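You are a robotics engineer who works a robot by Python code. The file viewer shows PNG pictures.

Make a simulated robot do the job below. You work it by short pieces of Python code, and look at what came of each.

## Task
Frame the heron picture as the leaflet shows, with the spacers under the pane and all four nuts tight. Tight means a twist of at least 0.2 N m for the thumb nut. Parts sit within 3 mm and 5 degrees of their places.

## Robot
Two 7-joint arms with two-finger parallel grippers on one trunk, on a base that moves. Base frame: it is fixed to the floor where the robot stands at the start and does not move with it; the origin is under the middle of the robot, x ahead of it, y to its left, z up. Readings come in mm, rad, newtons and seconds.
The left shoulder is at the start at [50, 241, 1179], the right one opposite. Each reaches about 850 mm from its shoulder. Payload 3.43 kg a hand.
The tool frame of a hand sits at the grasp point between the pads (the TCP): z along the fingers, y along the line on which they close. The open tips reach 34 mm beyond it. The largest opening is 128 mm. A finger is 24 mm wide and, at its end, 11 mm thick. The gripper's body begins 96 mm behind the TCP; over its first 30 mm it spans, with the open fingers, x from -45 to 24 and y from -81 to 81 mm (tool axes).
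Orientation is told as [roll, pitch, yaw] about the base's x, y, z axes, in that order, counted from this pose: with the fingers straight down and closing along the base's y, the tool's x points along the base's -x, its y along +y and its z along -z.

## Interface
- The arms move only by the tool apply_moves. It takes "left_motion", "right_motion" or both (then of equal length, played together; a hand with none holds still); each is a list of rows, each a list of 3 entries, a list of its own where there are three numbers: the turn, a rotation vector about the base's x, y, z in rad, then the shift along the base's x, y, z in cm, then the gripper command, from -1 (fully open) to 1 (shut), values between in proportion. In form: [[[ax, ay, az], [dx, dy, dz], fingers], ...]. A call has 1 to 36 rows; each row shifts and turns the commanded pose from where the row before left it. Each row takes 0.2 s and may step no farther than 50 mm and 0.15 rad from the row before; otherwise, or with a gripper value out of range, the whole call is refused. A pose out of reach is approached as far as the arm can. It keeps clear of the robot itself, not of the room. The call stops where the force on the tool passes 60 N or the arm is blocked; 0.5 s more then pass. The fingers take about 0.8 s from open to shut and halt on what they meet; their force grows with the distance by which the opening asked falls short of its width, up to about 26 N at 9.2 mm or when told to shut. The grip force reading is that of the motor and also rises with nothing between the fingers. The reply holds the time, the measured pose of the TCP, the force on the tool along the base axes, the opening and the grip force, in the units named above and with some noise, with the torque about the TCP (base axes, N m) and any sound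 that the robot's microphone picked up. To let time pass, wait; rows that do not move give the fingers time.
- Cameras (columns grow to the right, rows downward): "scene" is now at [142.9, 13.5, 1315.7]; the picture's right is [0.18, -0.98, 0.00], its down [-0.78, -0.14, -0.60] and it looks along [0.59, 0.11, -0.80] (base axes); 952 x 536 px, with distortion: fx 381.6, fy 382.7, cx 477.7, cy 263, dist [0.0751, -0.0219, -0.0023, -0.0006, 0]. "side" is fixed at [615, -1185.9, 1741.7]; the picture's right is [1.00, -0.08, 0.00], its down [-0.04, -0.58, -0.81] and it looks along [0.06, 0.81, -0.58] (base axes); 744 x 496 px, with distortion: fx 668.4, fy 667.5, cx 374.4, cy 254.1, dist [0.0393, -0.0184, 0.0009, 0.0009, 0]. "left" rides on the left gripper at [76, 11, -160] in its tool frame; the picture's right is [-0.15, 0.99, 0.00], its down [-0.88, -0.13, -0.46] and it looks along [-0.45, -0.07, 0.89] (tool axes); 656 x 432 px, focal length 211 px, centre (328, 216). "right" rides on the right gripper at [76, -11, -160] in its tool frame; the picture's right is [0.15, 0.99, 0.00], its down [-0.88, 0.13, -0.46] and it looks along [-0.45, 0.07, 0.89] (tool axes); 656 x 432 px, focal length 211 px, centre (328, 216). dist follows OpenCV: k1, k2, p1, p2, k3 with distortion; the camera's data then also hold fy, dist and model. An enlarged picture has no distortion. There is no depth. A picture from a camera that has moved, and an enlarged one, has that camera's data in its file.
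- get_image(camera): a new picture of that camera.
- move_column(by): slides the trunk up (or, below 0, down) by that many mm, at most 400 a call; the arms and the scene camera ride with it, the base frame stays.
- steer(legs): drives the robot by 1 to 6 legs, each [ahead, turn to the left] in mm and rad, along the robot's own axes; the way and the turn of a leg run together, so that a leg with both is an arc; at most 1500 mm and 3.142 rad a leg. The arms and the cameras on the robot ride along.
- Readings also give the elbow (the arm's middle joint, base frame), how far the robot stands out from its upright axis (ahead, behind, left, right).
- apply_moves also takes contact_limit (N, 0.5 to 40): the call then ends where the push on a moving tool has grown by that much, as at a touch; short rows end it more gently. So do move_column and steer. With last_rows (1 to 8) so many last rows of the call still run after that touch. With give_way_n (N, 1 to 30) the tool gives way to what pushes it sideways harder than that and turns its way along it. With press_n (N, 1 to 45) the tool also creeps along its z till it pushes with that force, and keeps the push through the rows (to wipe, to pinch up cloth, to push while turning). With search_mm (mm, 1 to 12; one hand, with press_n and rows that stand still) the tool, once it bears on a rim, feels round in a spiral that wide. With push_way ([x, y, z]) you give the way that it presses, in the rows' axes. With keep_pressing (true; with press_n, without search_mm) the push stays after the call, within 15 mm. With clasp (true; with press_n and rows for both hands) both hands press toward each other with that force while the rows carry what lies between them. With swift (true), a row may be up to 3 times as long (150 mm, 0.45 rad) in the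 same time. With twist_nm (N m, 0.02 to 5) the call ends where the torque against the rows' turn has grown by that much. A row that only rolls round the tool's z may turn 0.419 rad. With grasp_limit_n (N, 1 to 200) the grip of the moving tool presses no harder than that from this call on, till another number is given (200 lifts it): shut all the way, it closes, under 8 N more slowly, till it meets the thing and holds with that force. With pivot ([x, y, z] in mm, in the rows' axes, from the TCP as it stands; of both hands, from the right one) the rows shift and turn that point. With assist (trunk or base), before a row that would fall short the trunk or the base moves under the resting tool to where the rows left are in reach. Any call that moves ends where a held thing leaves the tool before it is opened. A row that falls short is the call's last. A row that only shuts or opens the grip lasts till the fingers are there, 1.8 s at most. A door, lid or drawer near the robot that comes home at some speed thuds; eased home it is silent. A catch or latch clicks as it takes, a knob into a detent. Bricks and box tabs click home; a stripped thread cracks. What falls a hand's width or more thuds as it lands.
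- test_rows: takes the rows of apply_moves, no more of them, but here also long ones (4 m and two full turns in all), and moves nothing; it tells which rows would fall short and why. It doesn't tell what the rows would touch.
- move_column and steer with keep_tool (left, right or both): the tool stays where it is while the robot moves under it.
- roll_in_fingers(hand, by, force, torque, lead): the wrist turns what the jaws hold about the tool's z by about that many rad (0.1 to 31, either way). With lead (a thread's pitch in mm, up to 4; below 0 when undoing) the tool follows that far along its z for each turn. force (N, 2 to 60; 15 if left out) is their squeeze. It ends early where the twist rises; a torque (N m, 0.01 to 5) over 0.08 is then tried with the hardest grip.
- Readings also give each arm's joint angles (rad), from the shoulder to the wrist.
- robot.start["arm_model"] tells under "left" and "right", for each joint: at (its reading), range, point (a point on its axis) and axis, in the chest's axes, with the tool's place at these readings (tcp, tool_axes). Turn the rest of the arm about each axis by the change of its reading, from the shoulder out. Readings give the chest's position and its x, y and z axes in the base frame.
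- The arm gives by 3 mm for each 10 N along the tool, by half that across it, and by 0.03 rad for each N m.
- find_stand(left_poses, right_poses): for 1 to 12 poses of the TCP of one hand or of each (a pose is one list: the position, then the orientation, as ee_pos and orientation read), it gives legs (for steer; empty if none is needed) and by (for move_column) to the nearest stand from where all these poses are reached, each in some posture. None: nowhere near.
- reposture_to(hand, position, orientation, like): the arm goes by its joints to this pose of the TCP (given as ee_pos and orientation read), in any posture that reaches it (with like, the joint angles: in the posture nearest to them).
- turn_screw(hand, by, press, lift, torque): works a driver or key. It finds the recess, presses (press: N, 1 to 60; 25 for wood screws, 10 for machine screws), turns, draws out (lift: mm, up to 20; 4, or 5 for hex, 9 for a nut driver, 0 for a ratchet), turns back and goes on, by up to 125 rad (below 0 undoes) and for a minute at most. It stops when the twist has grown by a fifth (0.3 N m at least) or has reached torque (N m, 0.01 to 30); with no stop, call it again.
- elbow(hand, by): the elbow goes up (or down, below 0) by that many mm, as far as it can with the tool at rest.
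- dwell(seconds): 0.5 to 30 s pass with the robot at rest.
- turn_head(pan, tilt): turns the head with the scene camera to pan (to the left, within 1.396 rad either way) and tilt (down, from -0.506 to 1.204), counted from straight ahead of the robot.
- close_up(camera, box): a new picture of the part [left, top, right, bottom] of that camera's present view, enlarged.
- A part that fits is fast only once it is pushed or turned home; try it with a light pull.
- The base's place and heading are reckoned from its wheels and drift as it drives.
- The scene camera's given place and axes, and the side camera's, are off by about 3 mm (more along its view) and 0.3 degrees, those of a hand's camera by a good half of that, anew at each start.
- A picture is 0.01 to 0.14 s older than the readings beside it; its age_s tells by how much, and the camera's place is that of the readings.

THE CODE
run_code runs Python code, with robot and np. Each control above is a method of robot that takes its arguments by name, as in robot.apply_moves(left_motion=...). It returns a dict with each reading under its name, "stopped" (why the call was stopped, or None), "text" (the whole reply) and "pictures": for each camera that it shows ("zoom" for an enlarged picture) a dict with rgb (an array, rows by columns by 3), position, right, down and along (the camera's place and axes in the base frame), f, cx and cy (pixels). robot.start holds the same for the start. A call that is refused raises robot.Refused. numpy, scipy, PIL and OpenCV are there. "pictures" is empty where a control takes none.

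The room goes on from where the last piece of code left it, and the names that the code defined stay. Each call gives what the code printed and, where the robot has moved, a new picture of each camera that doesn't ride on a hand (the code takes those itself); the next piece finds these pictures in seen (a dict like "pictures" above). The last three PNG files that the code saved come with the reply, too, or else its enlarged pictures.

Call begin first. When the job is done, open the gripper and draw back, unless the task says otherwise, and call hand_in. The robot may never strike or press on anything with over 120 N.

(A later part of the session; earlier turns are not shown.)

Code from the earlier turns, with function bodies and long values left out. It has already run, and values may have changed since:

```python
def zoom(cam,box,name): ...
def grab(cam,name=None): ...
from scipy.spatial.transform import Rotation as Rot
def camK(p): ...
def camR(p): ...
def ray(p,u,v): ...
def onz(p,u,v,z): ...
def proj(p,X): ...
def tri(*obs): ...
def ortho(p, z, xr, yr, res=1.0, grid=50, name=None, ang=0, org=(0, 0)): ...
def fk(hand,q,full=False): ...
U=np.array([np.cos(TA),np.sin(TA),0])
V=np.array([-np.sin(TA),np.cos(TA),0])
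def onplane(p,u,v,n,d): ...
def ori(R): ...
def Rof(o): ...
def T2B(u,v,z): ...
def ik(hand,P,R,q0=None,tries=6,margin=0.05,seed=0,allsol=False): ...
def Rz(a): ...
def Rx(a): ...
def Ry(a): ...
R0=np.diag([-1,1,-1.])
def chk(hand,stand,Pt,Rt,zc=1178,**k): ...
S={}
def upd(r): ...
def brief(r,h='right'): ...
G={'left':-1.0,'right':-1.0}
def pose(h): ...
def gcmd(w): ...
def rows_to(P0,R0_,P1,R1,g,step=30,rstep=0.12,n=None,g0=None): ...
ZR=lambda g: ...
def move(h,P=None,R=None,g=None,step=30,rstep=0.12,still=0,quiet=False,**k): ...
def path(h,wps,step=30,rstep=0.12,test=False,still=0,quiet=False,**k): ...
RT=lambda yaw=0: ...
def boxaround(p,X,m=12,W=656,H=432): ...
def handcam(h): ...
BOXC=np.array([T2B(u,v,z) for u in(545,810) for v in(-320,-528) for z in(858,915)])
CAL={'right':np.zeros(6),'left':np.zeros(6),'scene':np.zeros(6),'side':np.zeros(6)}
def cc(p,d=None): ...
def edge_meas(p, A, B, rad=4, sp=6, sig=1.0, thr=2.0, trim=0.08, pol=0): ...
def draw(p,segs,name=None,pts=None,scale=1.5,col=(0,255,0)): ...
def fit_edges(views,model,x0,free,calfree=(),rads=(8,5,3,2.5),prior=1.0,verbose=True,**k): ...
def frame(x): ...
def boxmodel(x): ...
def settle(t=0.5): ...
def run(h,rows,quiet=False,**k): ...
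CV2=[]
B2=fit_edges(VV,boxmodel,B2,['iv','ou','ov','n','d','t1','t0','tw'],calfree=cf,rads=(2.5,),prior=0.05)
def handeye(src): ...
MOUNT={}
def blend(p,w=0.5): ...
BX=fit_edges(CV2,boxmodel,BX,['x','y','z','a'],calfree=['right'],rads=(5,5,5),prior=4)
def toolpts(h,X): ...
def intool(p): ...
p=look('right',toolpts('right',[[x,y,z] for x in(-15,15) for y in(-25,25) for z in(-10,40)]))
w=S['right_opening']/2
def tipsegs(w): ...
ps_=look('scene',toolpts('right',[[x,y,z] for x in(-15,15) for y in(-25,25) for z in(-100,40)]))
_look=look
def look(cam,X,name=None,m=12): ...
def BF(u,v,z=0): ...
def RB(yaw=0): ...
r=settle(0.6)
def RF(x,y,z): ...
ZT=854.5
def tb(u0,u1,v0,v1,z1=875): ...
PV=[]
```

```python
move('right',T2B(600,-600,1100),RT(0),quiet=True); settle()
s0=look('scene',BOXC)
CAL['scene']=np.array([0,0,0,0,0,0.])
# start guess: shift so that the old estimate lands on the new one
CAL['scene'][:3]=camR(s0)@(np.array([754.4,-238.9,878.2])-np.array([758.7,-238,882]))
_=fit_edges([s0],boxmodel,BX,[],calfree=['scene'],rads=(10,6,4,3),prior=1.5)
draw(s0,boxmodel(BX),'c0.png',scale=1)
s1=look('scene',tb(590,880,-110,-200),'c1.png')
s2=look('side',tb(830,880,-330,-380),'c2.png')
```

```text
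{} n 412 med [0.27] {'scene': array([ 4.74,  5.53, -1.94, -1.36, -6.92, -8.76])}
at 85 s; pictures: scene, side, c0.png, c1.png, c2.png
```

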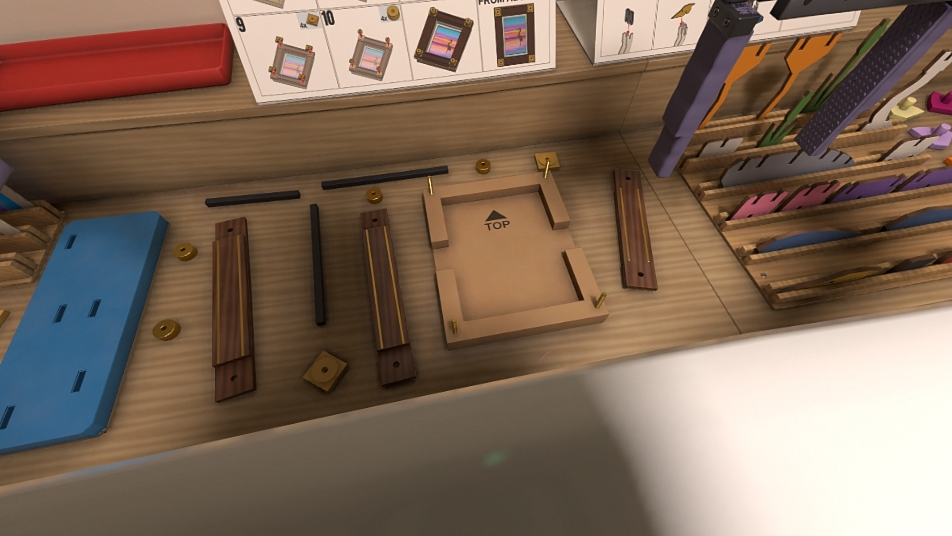

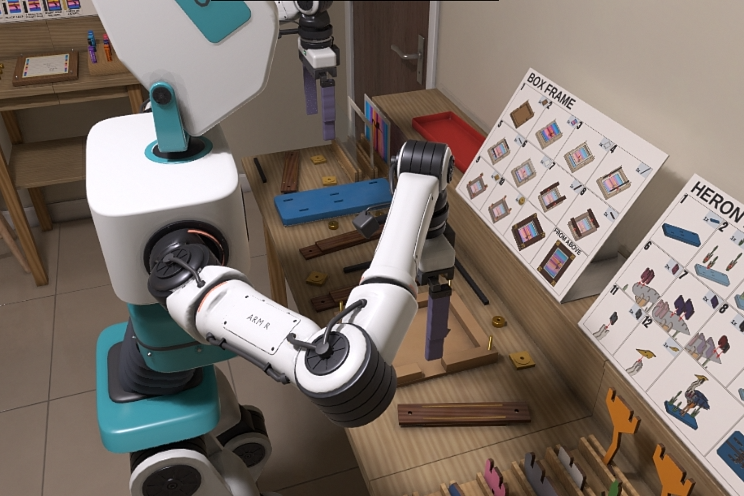

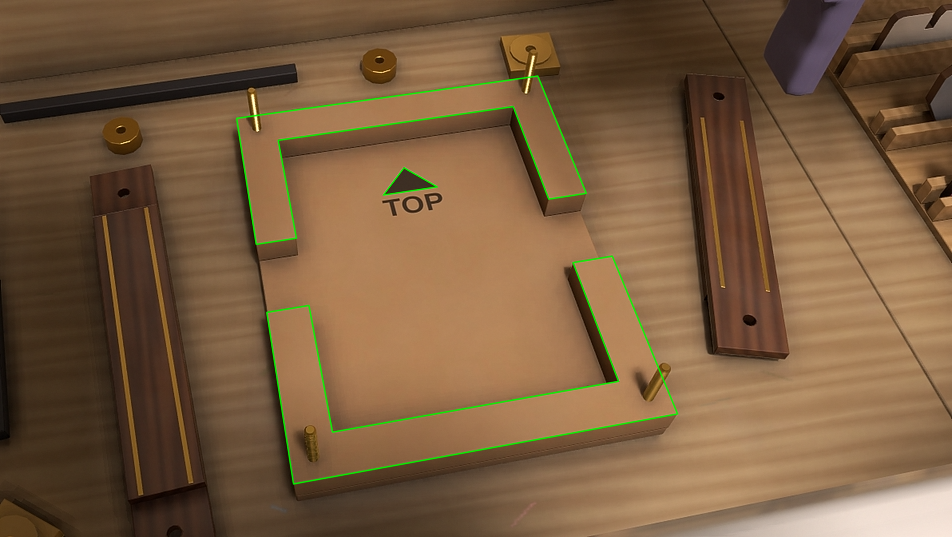

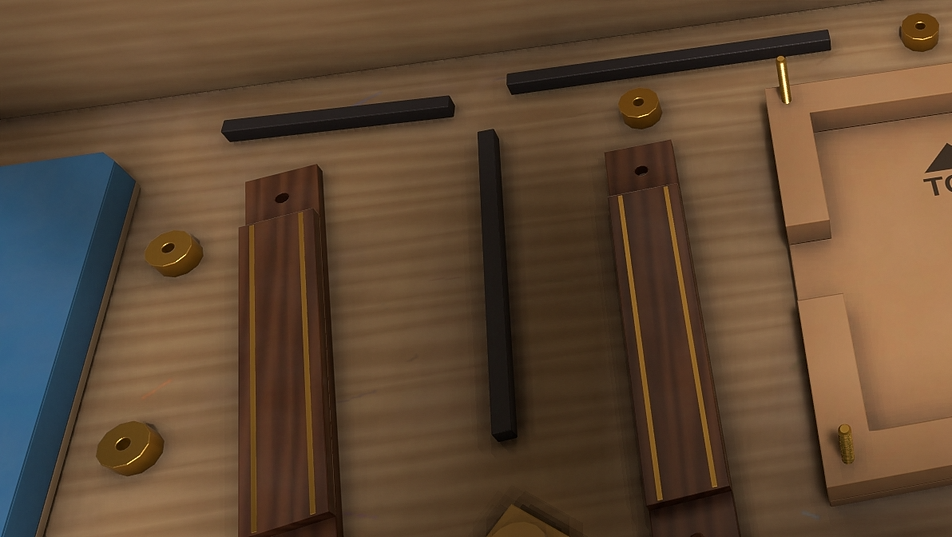

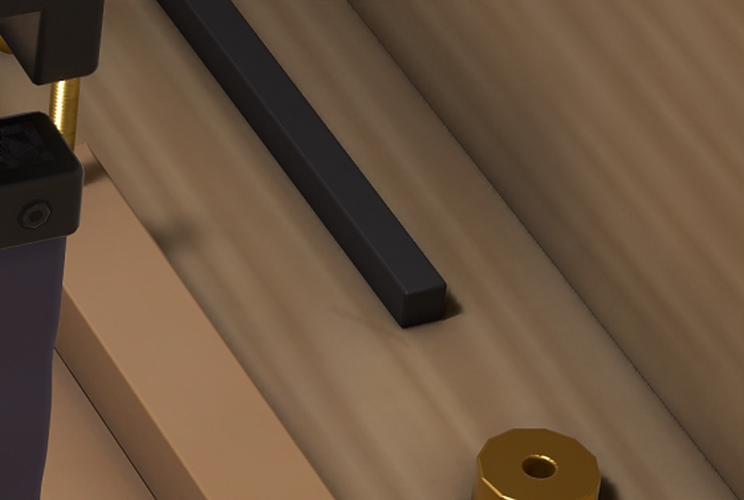

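```python
a=onz(s2,403,327,858); b=onz(s2,444,319,858)
top=onplane(s2,406,292,V,a@V); top2=onplane(s2,446,284,V,a@V); print(np.linalg.norm(a-b),top-a,top2-b)
def cuboid(F,u0,u1,v0,v1,z0,z1,mode='sil'):
    # edges with a visibility test; mode 'sil' silhouettes only, 'vis' all visible edges
    lo=np.array([u0,v0,z0],float); hi=np.array([u1,v1,z1],float); O=F(0,0,0); Rm=np.array([F(1,0,0)-O,F(0,1,0)-O,F(0,0,1)-O]); s=[]
    for ax in range(3):
        i,j=[k for k in range(3) if k!=ax]
        for si in(0,1):
            for sj in(0,1):
                a=lo.copy(); a[i]=(lo,hi)[si][i]; a[j]=(lo,hi)[sj][j]; b=a.copy(); b[ax]=hi[ax]
                def vis(C,a=a,i=i,j=j,si=si,sj=sj):
                    c=Rm@(C-O)-a; f1=c[i]*(2*si-1)>0; f2=c[j]*(2*sj-1)>0
                    return (f1!=f2) if mode=='sil' else (f1 or f2)
                s.append((F(*a),F(*b),vis))
    return s
def spacer(x): return cuboid(frame(x),-x['L']/2,x['L']/2,-x['w']/2,x['w']/2,0,x['h'])
def dv(p,segs,name=None,**k):
    C=cc(p)['position']; return draw(p,[s[:2] for s in segs if len(s)<3 or s[2] is None or s[2](C)],name,**k)
def guess(p,a,b,z,**k):
    A=onz(cc(p),*a,z); B=onz(cc(p),*b,z); c=(A+B)/2; d=B-A
    return dict(x=c[0],y=c[1],z=ZT,a=float(np.degrees(np.arctan2(d[1],d[0]))),L=float(np.linalg.norm(d)),**k)
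SP1=guess(s1,(504,433),(486,131),ZT+10,w=10,h=10); SP2=guess(s1,(829,35),(508,78),ZT+10,w=10,h=10); SP3=guess(s1,(451,101),(223,126),ZT+10,w=10,h=10)
print(SP1,SP2,SP3)
SP1=fit_edges([s1,PV[0],PV[2]],spacer,SP1,['x','y','a','L','w','h'],rads=(5,3,3),sp=3)
SP2=fit_edges([s1,PV[1]],spacer,SP2,['x','y','a','L'],rads=(5,3,3),sp=3)
SP3=fit_edges([s1],spacer,SP3,['x','y','a','L'],rads=(5,3,3),sp=3)
dv(s1,spacer(SP1)+spacer(SP2)+spacer(SP3),'c0.png',scale=1.3);
```

```text
9.318877795964545 [-0.31 -0.08  9.58] [-0.45  0.29  9.29]
{'x': np.float64(720.1460163228412), 'y': np.float64(21.368215383217233), 'z': 854.5, 'a': 20.038449743067428, 'L': 201.603843133066, 'w': 10, 'h': 10} {'x': np.float64(884.826714277784), 'y': np.float64(-40.92278564962014), 'z': 854.5, 'a': 105.4166825023997, 'L': 200.52666258180136, 'w': 10, 'h': 10} {'x': np.float64(821.3452390577818), 'y': np.float64(149.2014233758272), 'z': 854.5, 'a': 103.31461191329691, 'L': 132.78767508414032, 'w': 10, 'h': 10}
{'x': np.float64(722.82), 'y': np.float64(24.18), 'a': np.float64(19.81), 'L': np.float64(205.67), 'w': np.float64(10.96), 'h': np.float64(5.52)} n 249 med [0.12, 0.57, 1.99] {}
{'x': np.float64(886.18), 'y': np.float64(-40.15), 'a': np.float64(105.83), 'L': np.float64(201.27)} n 229 med [0.59, 0.68] {}
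{'x': np.float64(822.35), 'y': np.float64(151.0), 'a': np.float64(103.48), 'L': np.float64(131.23)} n 136 med [0.29] {}
at 85 s; pictures: c0.png
```

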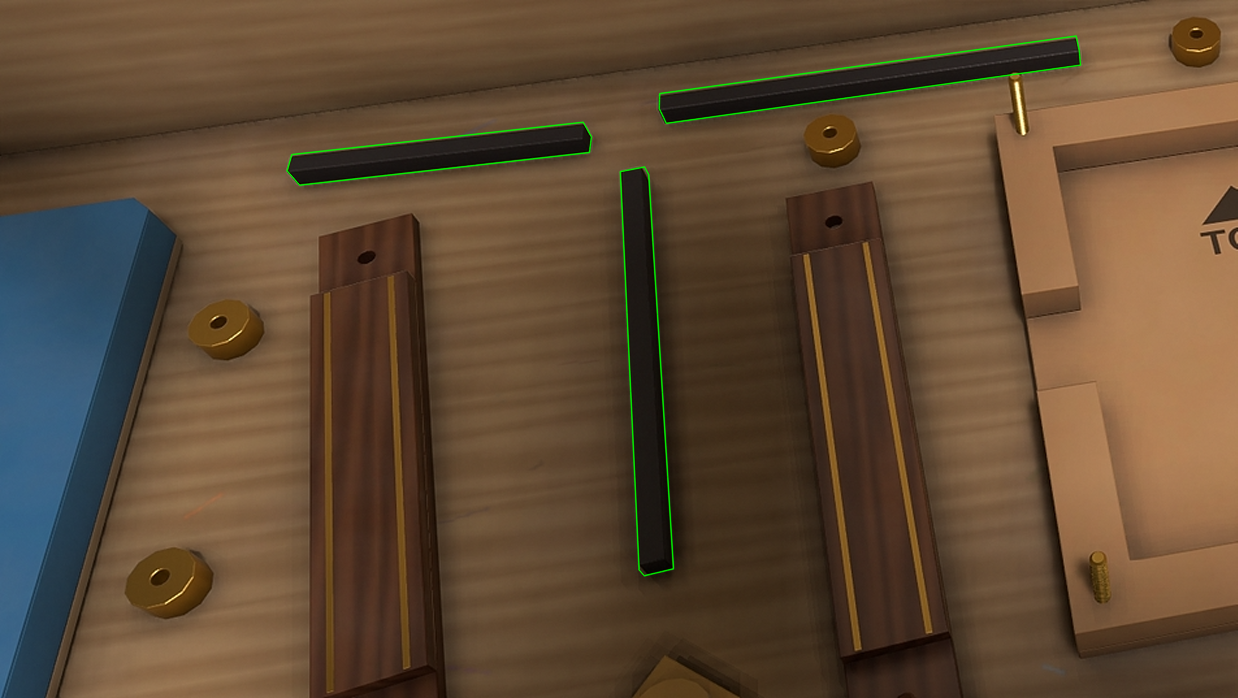

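```python
def RR(yaw=0): return Rz(S['robot x, y, heading'][2]+yaw)@R0
move('right',RF(400,-240,1170),RR(0),g=gcmd(24))
r=upd(robot.steer(legs=[[-45,0],[0,np.pi/2],[350,0]])); print(r['stopped'],r['robot x, y, heading'],r['stands out'])
r=upd(robot.turn_head(pan=-1.2,tilt=0.6))
```

```text
t 86.5 stop: None | pos [762.1, -366.8, 1171.3] ori [0.0, 0.001, 0.274] F [0.4, -0.4, 0.5] T [-0.02, 0.03, 0.02] open 23.9 gf 0.1
None [175.7, 81.5, 1.846] [451.0, 280.0, 577.0, 527.0]
at 95 s; pictures: scene, side
```

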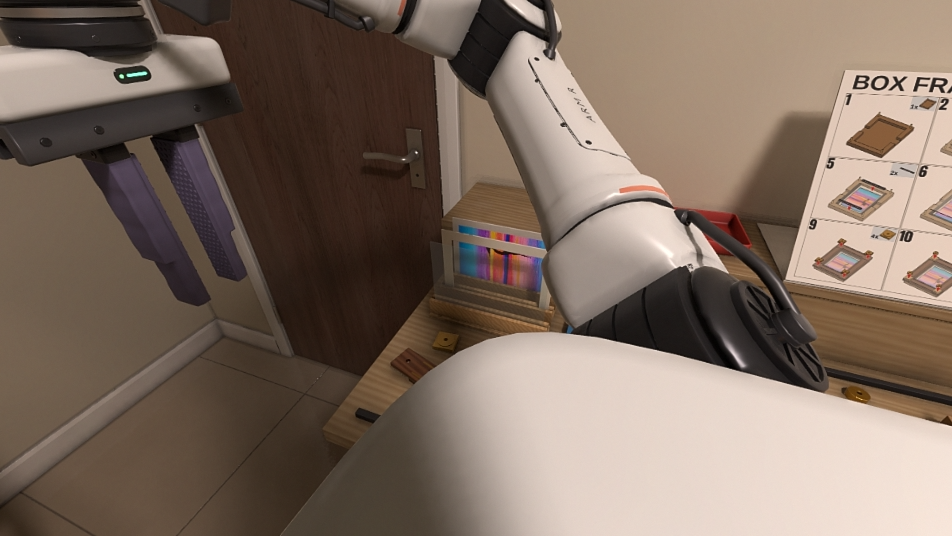

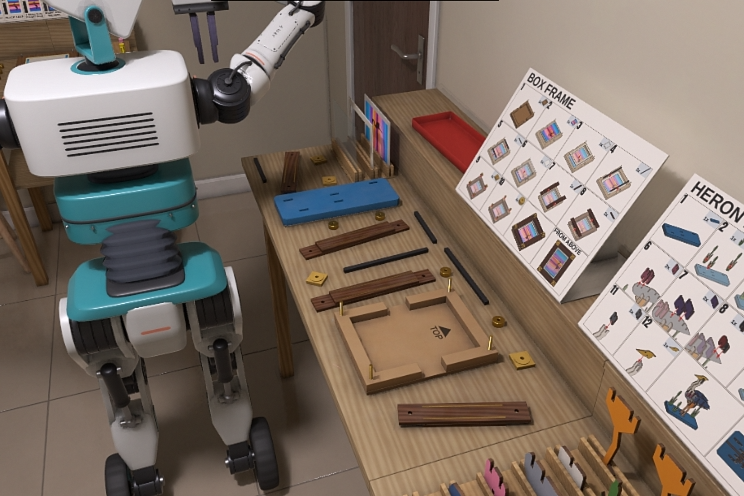

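```python
RK=np.array([T2B(u,v,z) for u in(740,860) for v in(190,410) for z in(890,1020)])
R90=RT(np.pi/2+0.02)
path('right',[(T2B(700,380,1120),R90)],test=True)
move('right',T2B(700,380,1120),R90); settle(); k0=look('right',RK,'c0.png')
print(S['right_elbow'],S['right_joint angles'])
move('right',T2B(820,350,1100),R90); settle(); k1=look('right',RK,'c1.png')
print(S['right_elbow'],S['right_joint angles'])
```

```text
right hand would fall short: row 1 (row 1: joint 1, 6 at its end (1 is at the shoulder); short by 25.0 mm and 0.0 rad; another posture of the arm reaches the last pose; with assist the robot looks for a place from which the rows are in reach)
  >> ['right hand out of reach, approached as far as the arm can: row 10 (row 10: joint 1, 6 at its end (1 is at the shoulder); short by 25.0 mm and 0.0 rad)']
t 96.9 stop: None | pos [558.8, 540.3, 1124.8] ori [0.003, 0.005, 1.844] F [-0.3, -0.2, -1.1] T [-0.03, -0.02, 0.06] open 23.9 gf 0.1
[681.3, 304.0, 1227.1] [2.89, 1.447, -2.409, 1.735, -1.353, 2.023, -2.864]
  >> ['right hand out of reach, approached as far as the arm can: row 1 (row 1: joint 1, 6 at its end (1 is at the shoulder); short by 23.0 mm and 0.0 rad)']
t 97.9 stop: None | pos [562.9, 541.6, 1124.2] ori [0.001, 0.004, 1.844] F [0.4, 0.5, 0.4] T [0.0, -0.01, -0.02] open 23.9 gf 0.1
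[682.1, 302.1, 1230.1] [2.96, 1.44, -2.491, 1.728, -1.349, 2.012, -2.878]
at 98 s; pictures: scene, side, c0.png, c1.png
```

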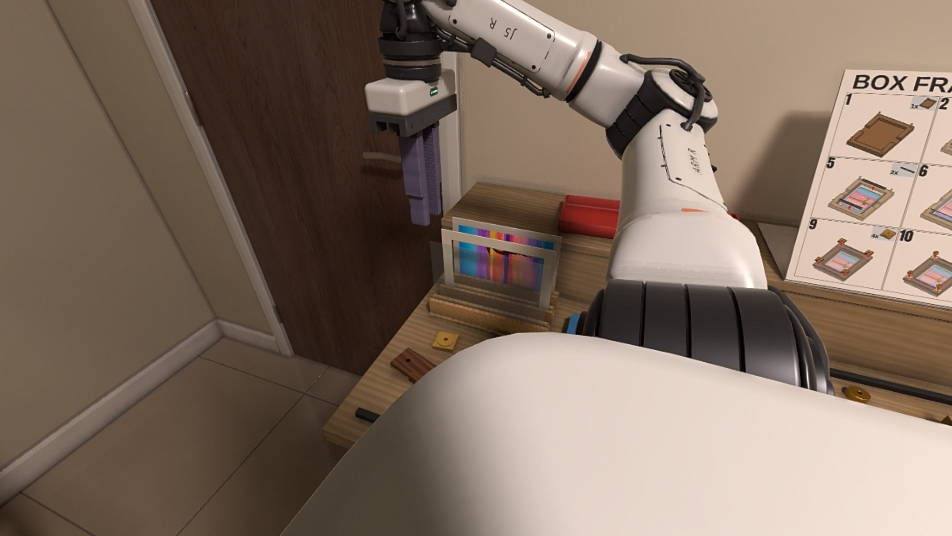

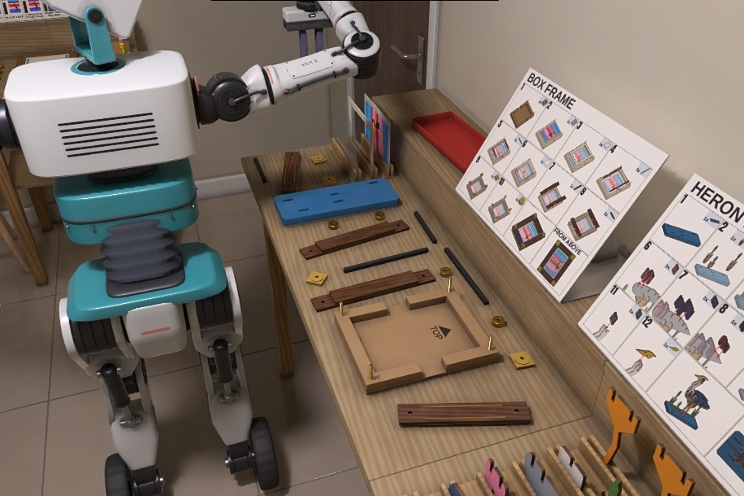

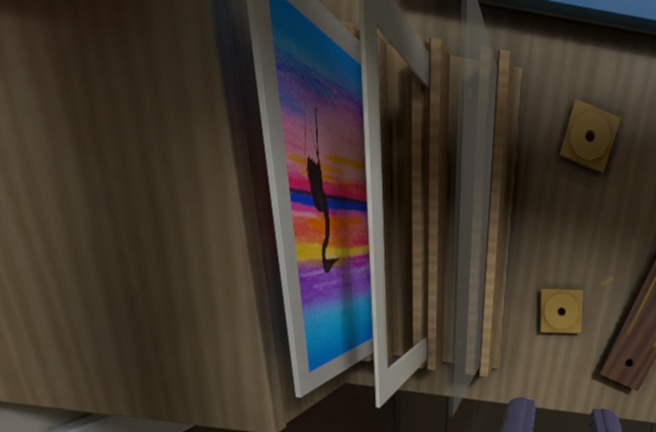

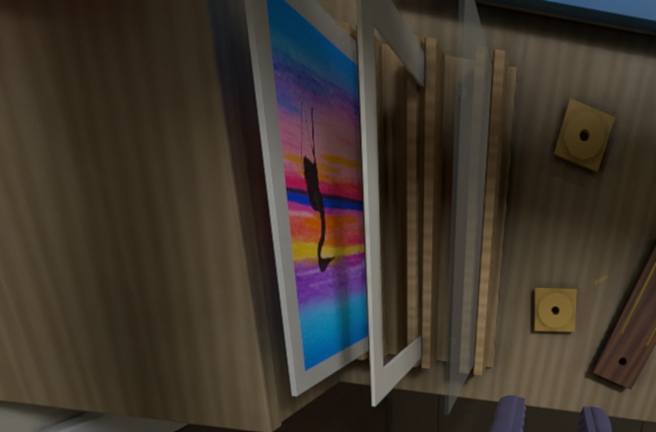

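```python
qf=np.array([1.9,0.6,-1.66,1.5,1.7,-1.7,0.5])
for stand in [(195,150,0.87),(195,100,1.05),(195,250,0.6),(195,36,1.57)]:
  for zc in(1179,1225):
    print(stand,zc)
    for Pt in [(848,300,1030),(848,300,1120),(754,300,1120),(700,300,1200)]:
        e,q=chk('right',stand,Pt,Rz(np.pi/2)@R0,zc=zc,q0=qf,tries=1,margin=0.1); print('  ',Pt,round(e,3),q)
```

```text
(195, 150, 0.87) 1179
   (848, 300, 1030) 0.0 [ 1.82  0.92 -1.69  1.24  1.69 -1.7  -0.38]
   (848, 300, 1120) 0.0 [ 1.96  0.84 -1.65  1.1   1.71 -1.88 -0.43]
   (754, 300, 1120) 0.0 [ 2.01  0.94 -1.63  1.52  1.82 -1.87 -0.09]
   (700, 300, 1200) 0.0 [ 2.33  0.83 -1.83  1.52  2.06 -1.91  0.  ]
(195, 150, 0.87) 1225
   (848, 300, 1030) 0.0 [ 1.75  0.94 -1.72  1.28  1.67 -1.6  -0.37]
   (848, 300, 1120) 0.0 [ 1.89  0.89 -1.67  1.19  1.7  -1.79 -0.4 ]
   (754, 300, 1120) 0.0 [ 1.91  0.98 -1.63  1.6   1.77 -1.79 -0.07]
   (700, 300, 1200) 0.0 [ 2.11  0.91 -1.63  1.64  1.94 -1.91  0.08]
(195, 100, 1.05) 1179
   (848, 300, 1030) 0.0 [ 1.85  1.1  -1.71  1.3   1.66 -1.72 -0.32]
   (848, 300, 1120) 0.0 [ 2.01  1.01 -1.68  1.16  1.68 -1.91 -0.36]
   (754, 300, 1120) 0.0 [ 2.05  1.08 -1.66  1.56  1.8  -1.91 -0.01]
   (700, 300, 1200) 0.0 [ 2.46  0.93 -1.98  1.55  2.07 -1.91  0.07]
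(195, 100, 1.05) 1225
   (848, 300, 1030) 0.0 [ 1.78  1.12 -1.74  1.34  1.65 -1.61 -0.31]
   (848, 300, 1120) 0.0 [ 1.93  1.06 -1.68  1.25  1.67 -1.82 -0.33]
   (754, 300, 1120) 0.0 [ 1.94  1.13 -1.64  1.64  1.75 -1.82  0.  ]
   (700, 300, 1200) 0.0 [ 2.23  1.03 -1.77  1.66  1.95 -1.91  0.14]
(195, 250, 0.6) 1179
   (848, 300, 1030) 0.0 [ 1.79  0.73 -1.66  1.16  1.7  -1.68 -0.54]
   (848, 300, 1120) 0.0 [ 1.93  0.65 -1.62  1.01  1.73 -1.86 -0.6 ]
   (754, 300, 1120) 0.0 [ 1.95  0.8  -1.57  1.49  1.82 -1.87 -0.24]
   (700, 300, 1200) 0.0 [ 2.25  0.74 -1.72  1.51  2.06 -1.91 -0.15]
(195, 250, 0.6) 1225
   (848, 300, 1030) 0.0 [ 1.72  0.75 -1.69  1.2   1.68 -1.59 -0.53]
   (848, 300, 1120) 0.0 [ 1.86  0.7  -1.64  1.1   1.71 -1.77 -0.56]
   (754, 300, 1120) 0.0 [ 1.88  0.84 -1.6   1.57  1.78 -1.77 -0.22]
   (700, 300, 1200) 0.0 [ 2.05  0.8  -1.55  1.63  1.94 -1.91 -0.08]
(195, 36, 1.57) 1179
   (848, 300, 1030) 0.0 [ 1.82  1.8  -1.47  1.51  1.49 -1.91 -0.31]
   (848, 300, 1120) 0.0 [ 0.74  1.88 -0.46  1.38  1.74 -1.91 -0.34]
   (754, 300, 1120) 0.0 [ 0.92  1.92 -0.55  1.75  1.86 -1.91 -0.01]
   (700, 300, 1200) 0.0 [ 0.54  2.12 -0.14  1.73  2.14 -1.91  0.06]
(195, 36, 1.57) 1225
   (848, 300, 1030) 0.0 [ 1.82  1.84 -1.61  1.54  1.5  -1.77 -0.31]
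   (848, 300, 1120) 0.0 [ 1.22  1.8  -0.9   1.45  1.62 -1.91 -0.31]
   (754, 300, 1120) 0.0 [ 1.32  1.86 -0.97  1.82  1.74 -1.91  0.01]
   (700, 300, 1200) 0.0 [ 0.72  1.99 -0.3   1.85  2.02 -1.91  0.14]
at 98 s; pictures: none, as the robot has not moved
```

```python
move('right',RF(420,-280,1130),RR(0))
print(S['right_joint angles'])
r=upd(robot.move_column(by=42)); print(r['chest position'],r['trunk travel left (down, up)'])
q=np.array(S['right_joint angles']); q2=q.copy(); q2[4]+=np.pi; q2[5]*=-1; q2[6]+=np.pi; print(q2)
try:
    r=upd(robot.reposture_to(hand='right',position=S['right_ee_pos'],orientation=S['right_orientation'],like=list(map(float,q2)))); brief(r); print(S['right_joint angles'])
except robot.Refused as e: print('refused',e)
```

```text
t 100.4 stop: None | pos [330.4, 562.6, 1129.1] ori [-0.002, 0.003, 1.844] F [-0.7, 0.3, 0.0] T [0.01, 0.04, 0.0] open 23.9 gf 0.0
[2.403, 0.895, -2.066, 1.768, -1.056, 1.669, -2.37]
[177.7, 81.4, 1219.8] [-394.0, 7.0]
[ 2.4   0.9  -2.06  1.77  2.09 -1.67  0.77]
t 108.5 stop: None | pos [330.4, 560.6, 1170.0] ori [-0.005, 0.0, 1.844] F [0.2, -0.7, -0.4] T [0.01, 0.02, 0.0] open 23.9 gf 0.1
[2.424, 0.895, -2.096, 1.782, 2.091, -1.649, 0.77]
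at 109 s; pictures: scene, side
```

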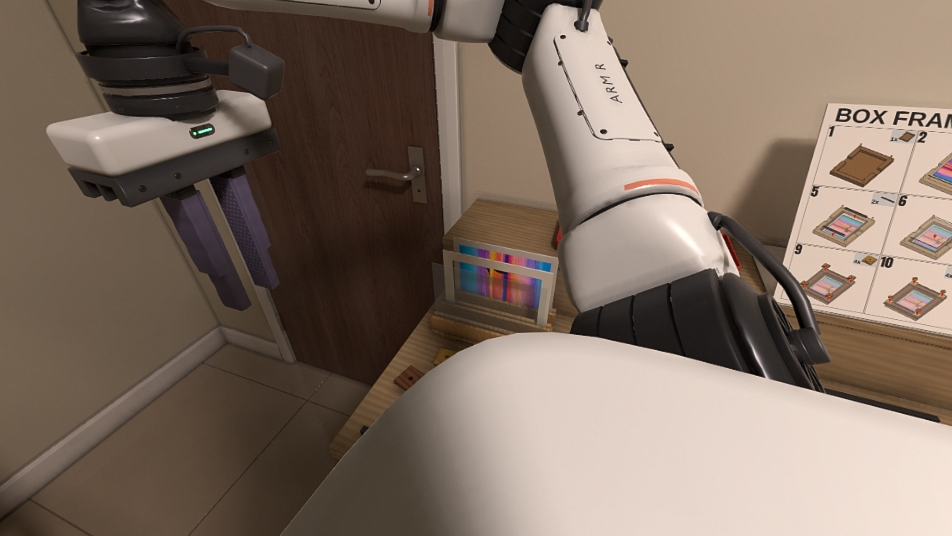

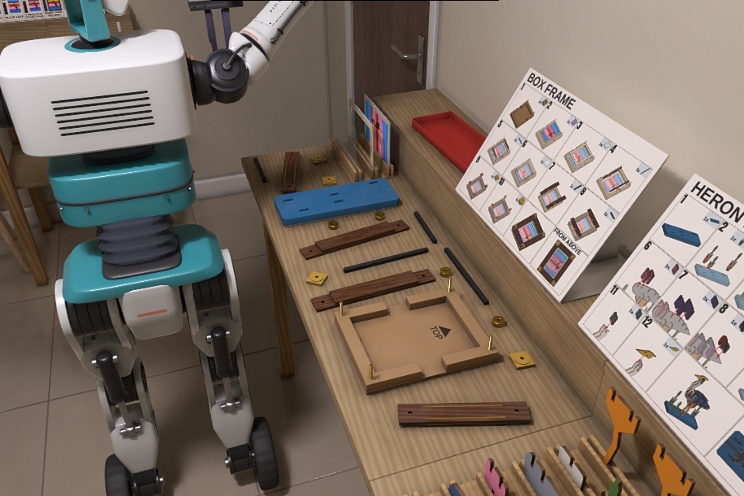

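```python
r=upd(robot.steer(legs=[[95,0],[0,-0.6]])); print(r['stopped'],r['robot x, y, heading'],r['stands out'])
def ok(h,wps):
    P0,Rc=pose(h); rows=[]
    for w in wps:
        rows+=rows_to(P0,Rc,np.array(w[0],float),w[1],G[h],n=1 if np.linalg.norm(Rot.from_matrix(w[1]@Rc.T).as_rotvec())<3 else 2); P0,Rc=np.array(w[0],float),w[1]
    t=robot.test_rows(**{h+'_motion':rows})['text']
    good='fall short' not in t or 'no row' in t.lower()
    if not good: print(t)
    return good
wps=[(T2B(720,340,1110),R90),(T2B(820,340,1100),R90),(T2B(848,300,1030),R90),(T2B(848,300,1130),R90)]
path('right',wps,test=True)
if ok('right',wps):
    move('right',*wps[0]); settle(); k0=look('right',RK,'c0.png')
    move('right',*wps[1]); settle(); k1=look('right',RK,'c1.png')
    print(S['right_elbow'],S['right_joint angles'])
```

```text
None [152.4, 170.0, 1.243] [470.0, 280.0, 577.0, 545.0]
every row is in reach
t 113.1 stop: None | pos [612.8, 506.2, 1110.4] ori [0.0, 0.003, 1.843] F [0.1, 0.6, 1.0] T [-0.01, 0.0, -0.01] open 23.9 gf 0.1
t 114.8 stop: None | pos [710.4, 533.4, 1100.0] ori [0.005, -0.007, 1.841] F [-1.2, 0.0, 0.9] T [0.01, 0.0, 0.0] open 23.9 gf 0.2
[674.5, 231.9, 1327.3] [2.129, 0.918, -2.108, 1.278, 1.909, -1.59, -0.323]
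at 115 s; pictures: scene, side, c0.png, c1.png
```

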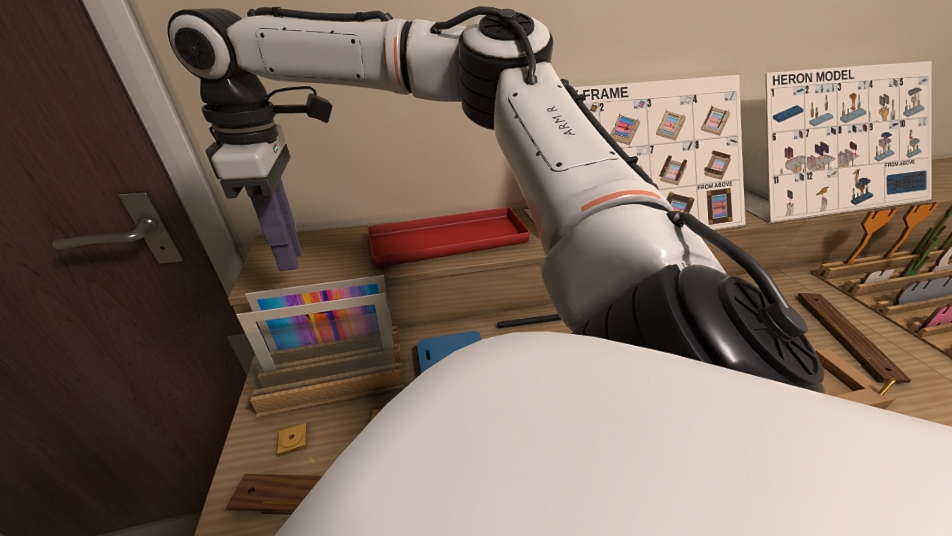

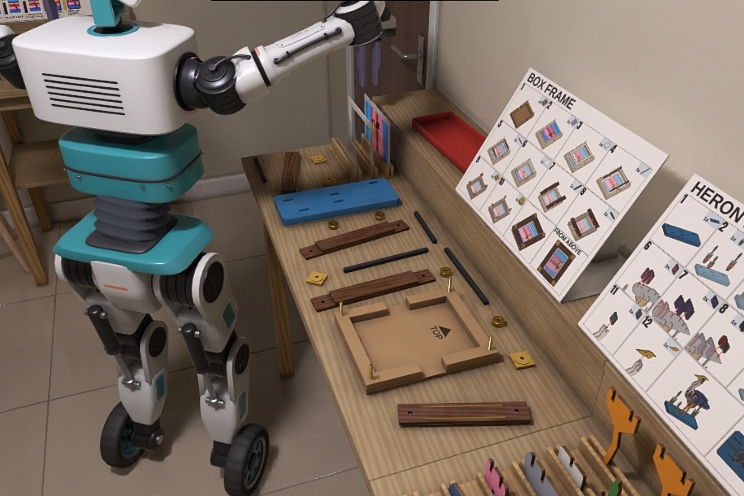

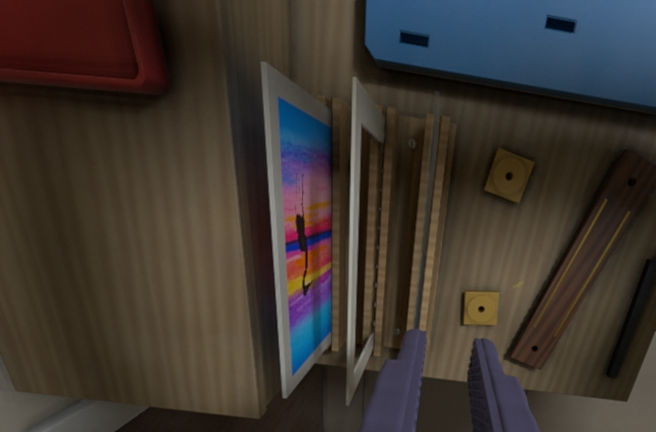

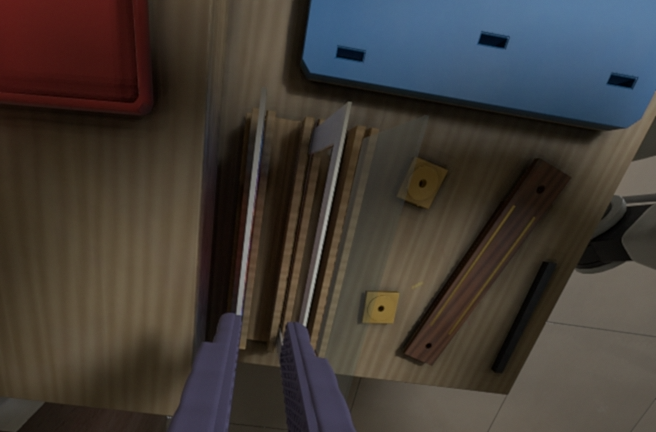

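```python
for a,b in[((262,62),(263,92)),((354,77),(349,102)),((436,92),(427,116))]:
    X,e=tri((cc(k0),*a),(cc(k1),*b)); print(X,X@U,X@V,e)
def sheetF(x):
    # local: u along the top edge, v normal, z up (top edge at z=0)
    R=Rz(np.radians(x['a']))@Rx(np.radians(x['lean']))@Ry(np.radians(x.get('pit',0))); O=np.array([x['x'],x['y'],x['z']])
    return lambda u,v,z:O+R@np.array([u,v,z],float)
def sheetm(x):
    F=sheetF(x); s=cuboid(F,-x['L']/2,x['L']/2,-x['t']/2,x['t']/2,-110,0)
    return [e for e in s if max(e[0][2],e[1][2])>x['z']-50]
def sheet_guess(p,a,b,z,t=2):
    A=onz(cc(p),*a,z); B=onz(cc(p),*b,z); c=(A+B)/2; d=B-A; print('len',np.linalg.norm(d))
    return dict(x=c[0],y=c[1],z=z,a=float(np.degrees(np.arctan2(d[1],d[0]))),lean=0,L=200,t=t)
PI=sheet_guess(k0,(263,62),(284,394),1013); MA=sheet_guess(k0,(355,77),(348,404),1013)
PI=fit_edges([k0,k1],sheetm,PI,['x','y','z','a','lean'],rads=(5,3,2),sp=4)
MA=fit_edges([k0,k1],sheetm,MA,['x','y','z','a','lean'],rads=(5,3,2),sp=4)
dv(k0,sheetm(PI)+sheetm(MA),'c0.png'); dv(k1,sheetm(PI)+sheetm(MA),'c1.png');
```

```text
[ 758.99  420.27 1007.64] 839.2791881348452 219.77587834518422 [1.2, 1.2]
[ 713.17  405.18 1006.11] 791.1502846049337 216.47686930932883 [0.3, 0.3]
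[ 669.96  393.08 1007.76] 746.2918658927508 215.41828671047116 [0.1, 0.1]
len 196.82264117781486
len 199.18011602952308
{'x': np.float64(731.7), 'y': np.float64(514.54), 'z': np.float64(1007.23), 'a': np.float64(106.34), 'lean': np.float64(0.33)} n 123 med [0.06, 0.1] {}
{'x': np.float64(684.5), 'y': np.float64(500.89), 'z': np.float64(1008.9), 'a': np.float64(106.53), 'lean': np.float64(-0.39)} n 134 med [0.16, 0.12] {}
at 115 s; pictures: c0.png, c1.png
```

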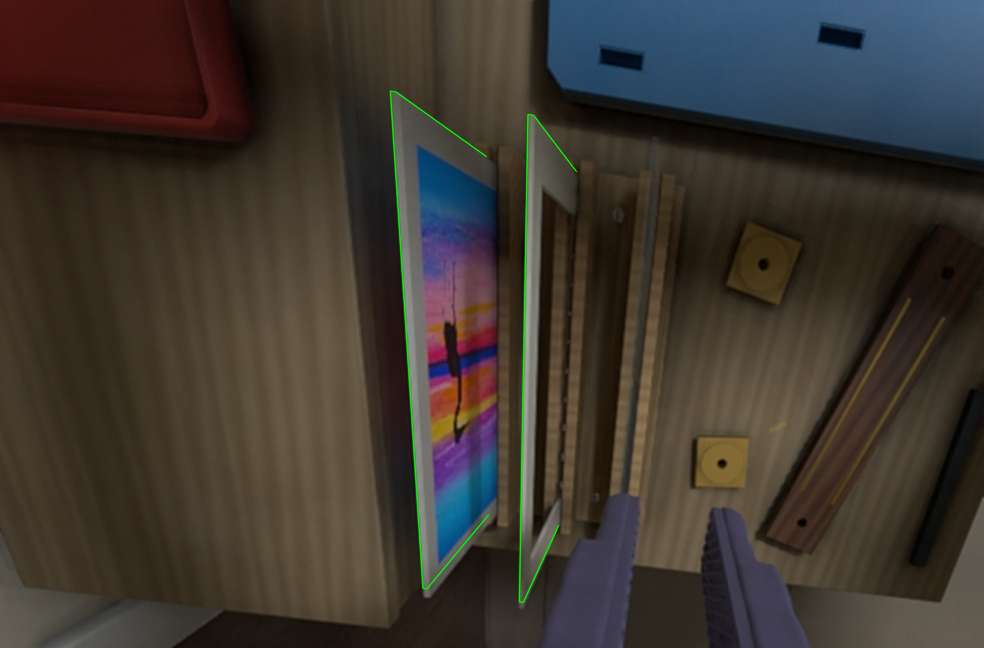

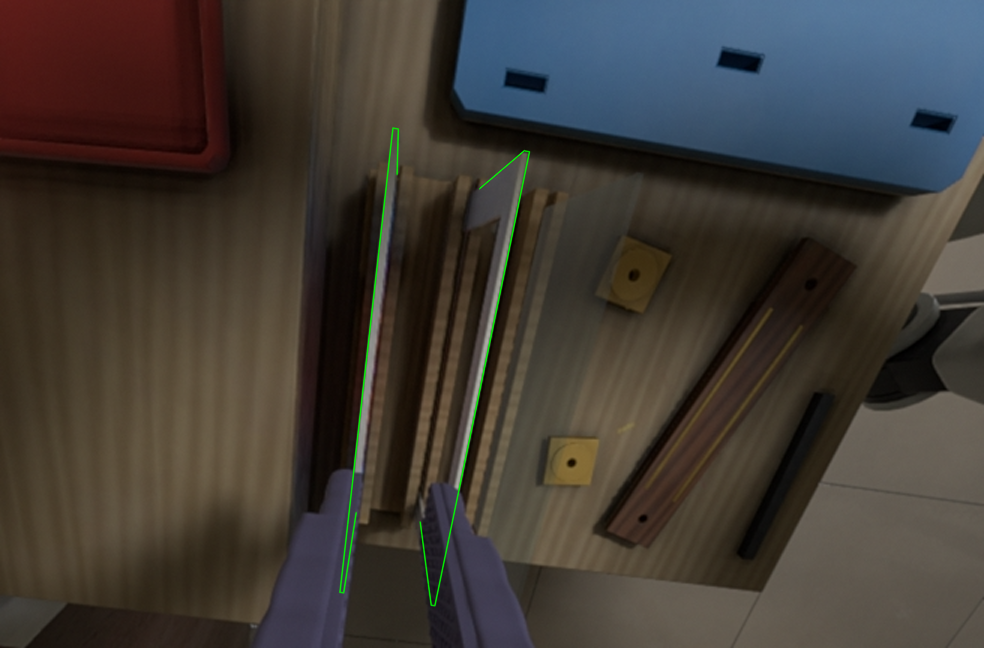

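```python
R90=Rz(np.radians(106.3))@R0
move('right',T2B(770,420,1075),R90,quiet=True); settle(); k2=look('right',RK,m=25)
move('right',T2B(790,300,1110),R90,quiet=True); settle(); k3=look('right',RK,m=25)
def fitsheet(views,x):
    x=dict(x); x['z']+=2
    x=fit_edges(views,sheetm,x,['x','y','z','a','lean','L'],rads=(6,5,3,2),sp=4); return x
PI=fitsheet([k0,k1,k2,k3],PI); MA=fitsheet([k0,k1,k2,k3],MA)
dv(k2,sheetm(PI)+sheetm(MA),'c0.png'); dv(k3,sheetm(PI)+sheetm(MA),'c1.png');
```

```text
{'x': np.float64(731.04), 'y': np.float64(518.12), 'z': np.float64(1006.68), 'a': np.float64(106.15), 'lean': np.float64(0.32), 'L': np.float64(207.16)} n 240 med [0.29, 0.38, 0.56, 0.18] {}
{'x': np.float64(683.98), 'y': np.float64(503.06), 'z': np.float64(1008.57), 'a': np.float64(106.41), 'lean': np.float64(-0.98), 'L': np.float64(204.44)} n 250 med [0.08, 0.21, 1.49, 0.14] {}
at 119 s; pictures: scene, side, c0.png, c1.png
```

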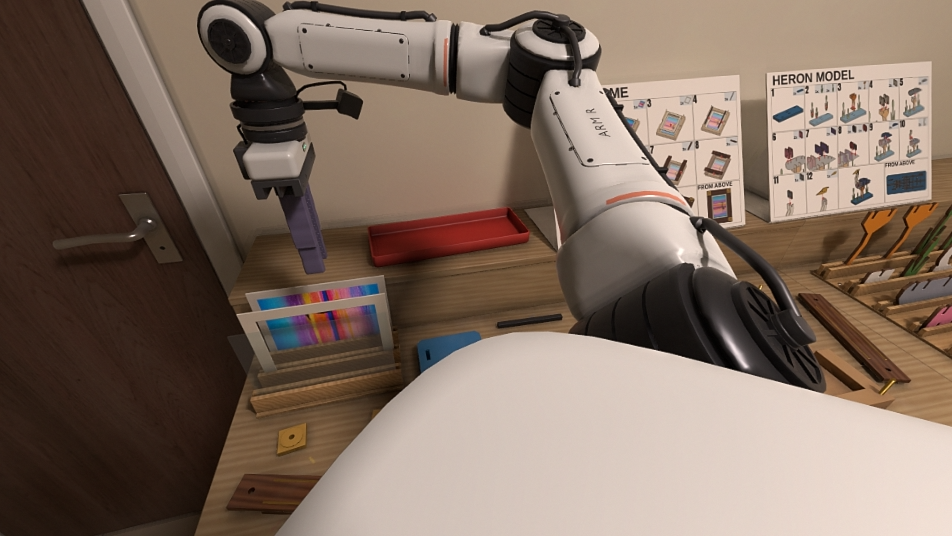

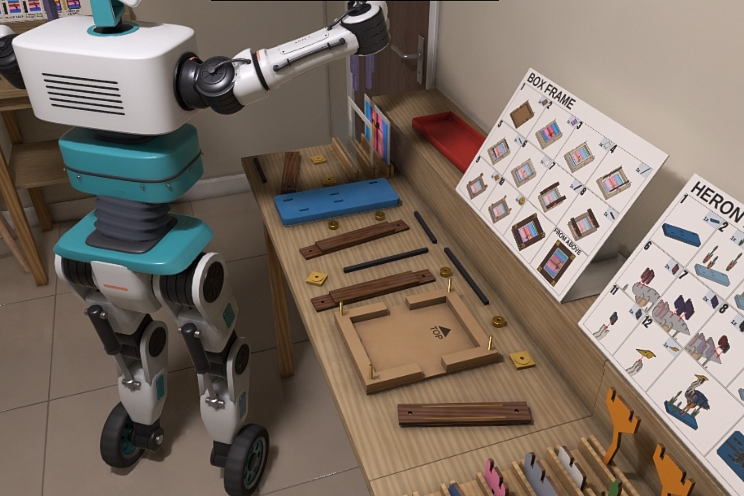

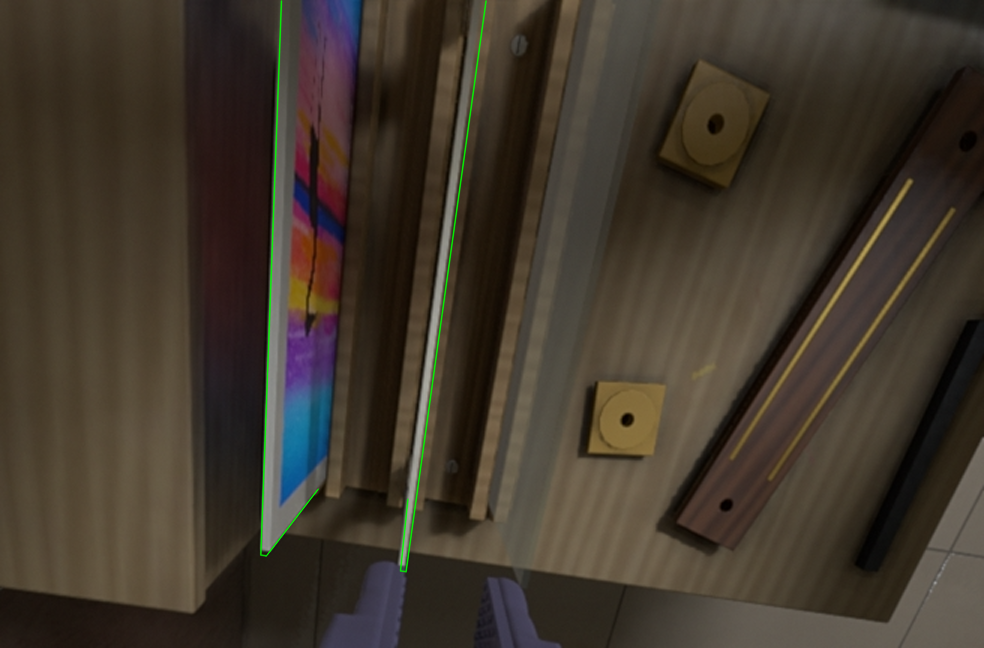

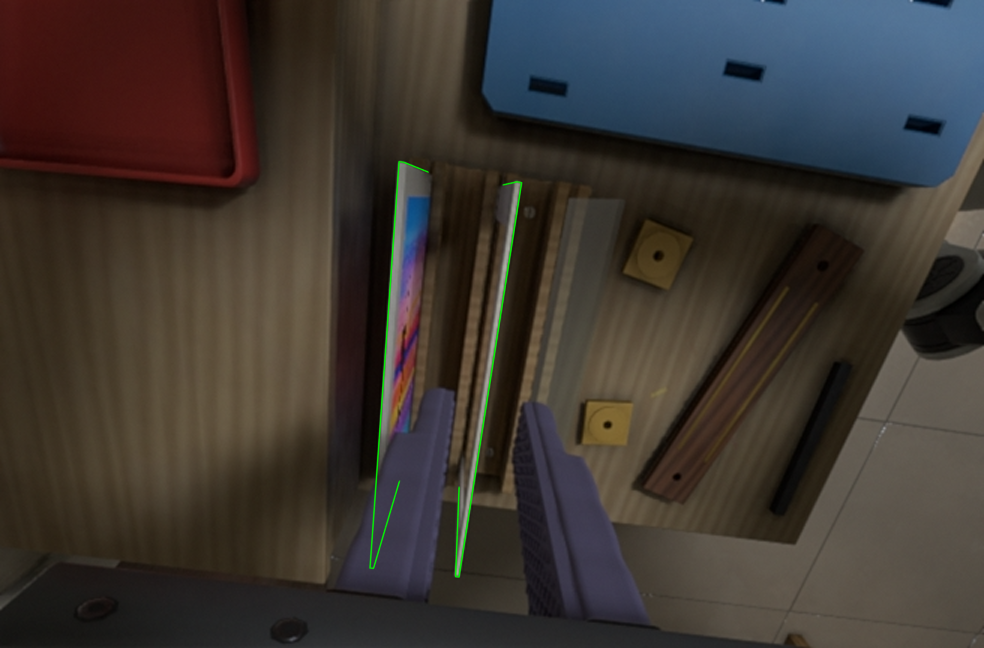

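```python
Pg=np.array([731.3,517.0,1023]); Rg=Rz(np.radians(106.2))@R0
move('right',Pg+[0,0,35],Rg,g=gcmd(20),quiet=True); settle()
p=look('right',toolpts('right',[[x,y,z] for x in(-100,100) for y in(-25,25) for z in(30,60)]),'c0.png')
move('right',Pg,Rg,step=5,contact_limit=4); settle()
p=look('right',toolpts('right',[[x,y,z] for x in(-100,100) for y in(-25,25) for z in(0,40)]),'c1.png')
upd(robot.turn_head(pan=-0.7,tilt=0.55))
p=look('scene',RK,'c2.png')
```

```text
t 122.4 stop: None | pos [730.8, 516.1, 1021.4] ori [0.0, -0.001, 1.859] F [0.6, -0.2, -0.4] T [0.0, 0.0, -0.01] open 19.8 gf 0.0
at 124 s; pictures: scene, side, c0.png, c1.png, c2.png
```

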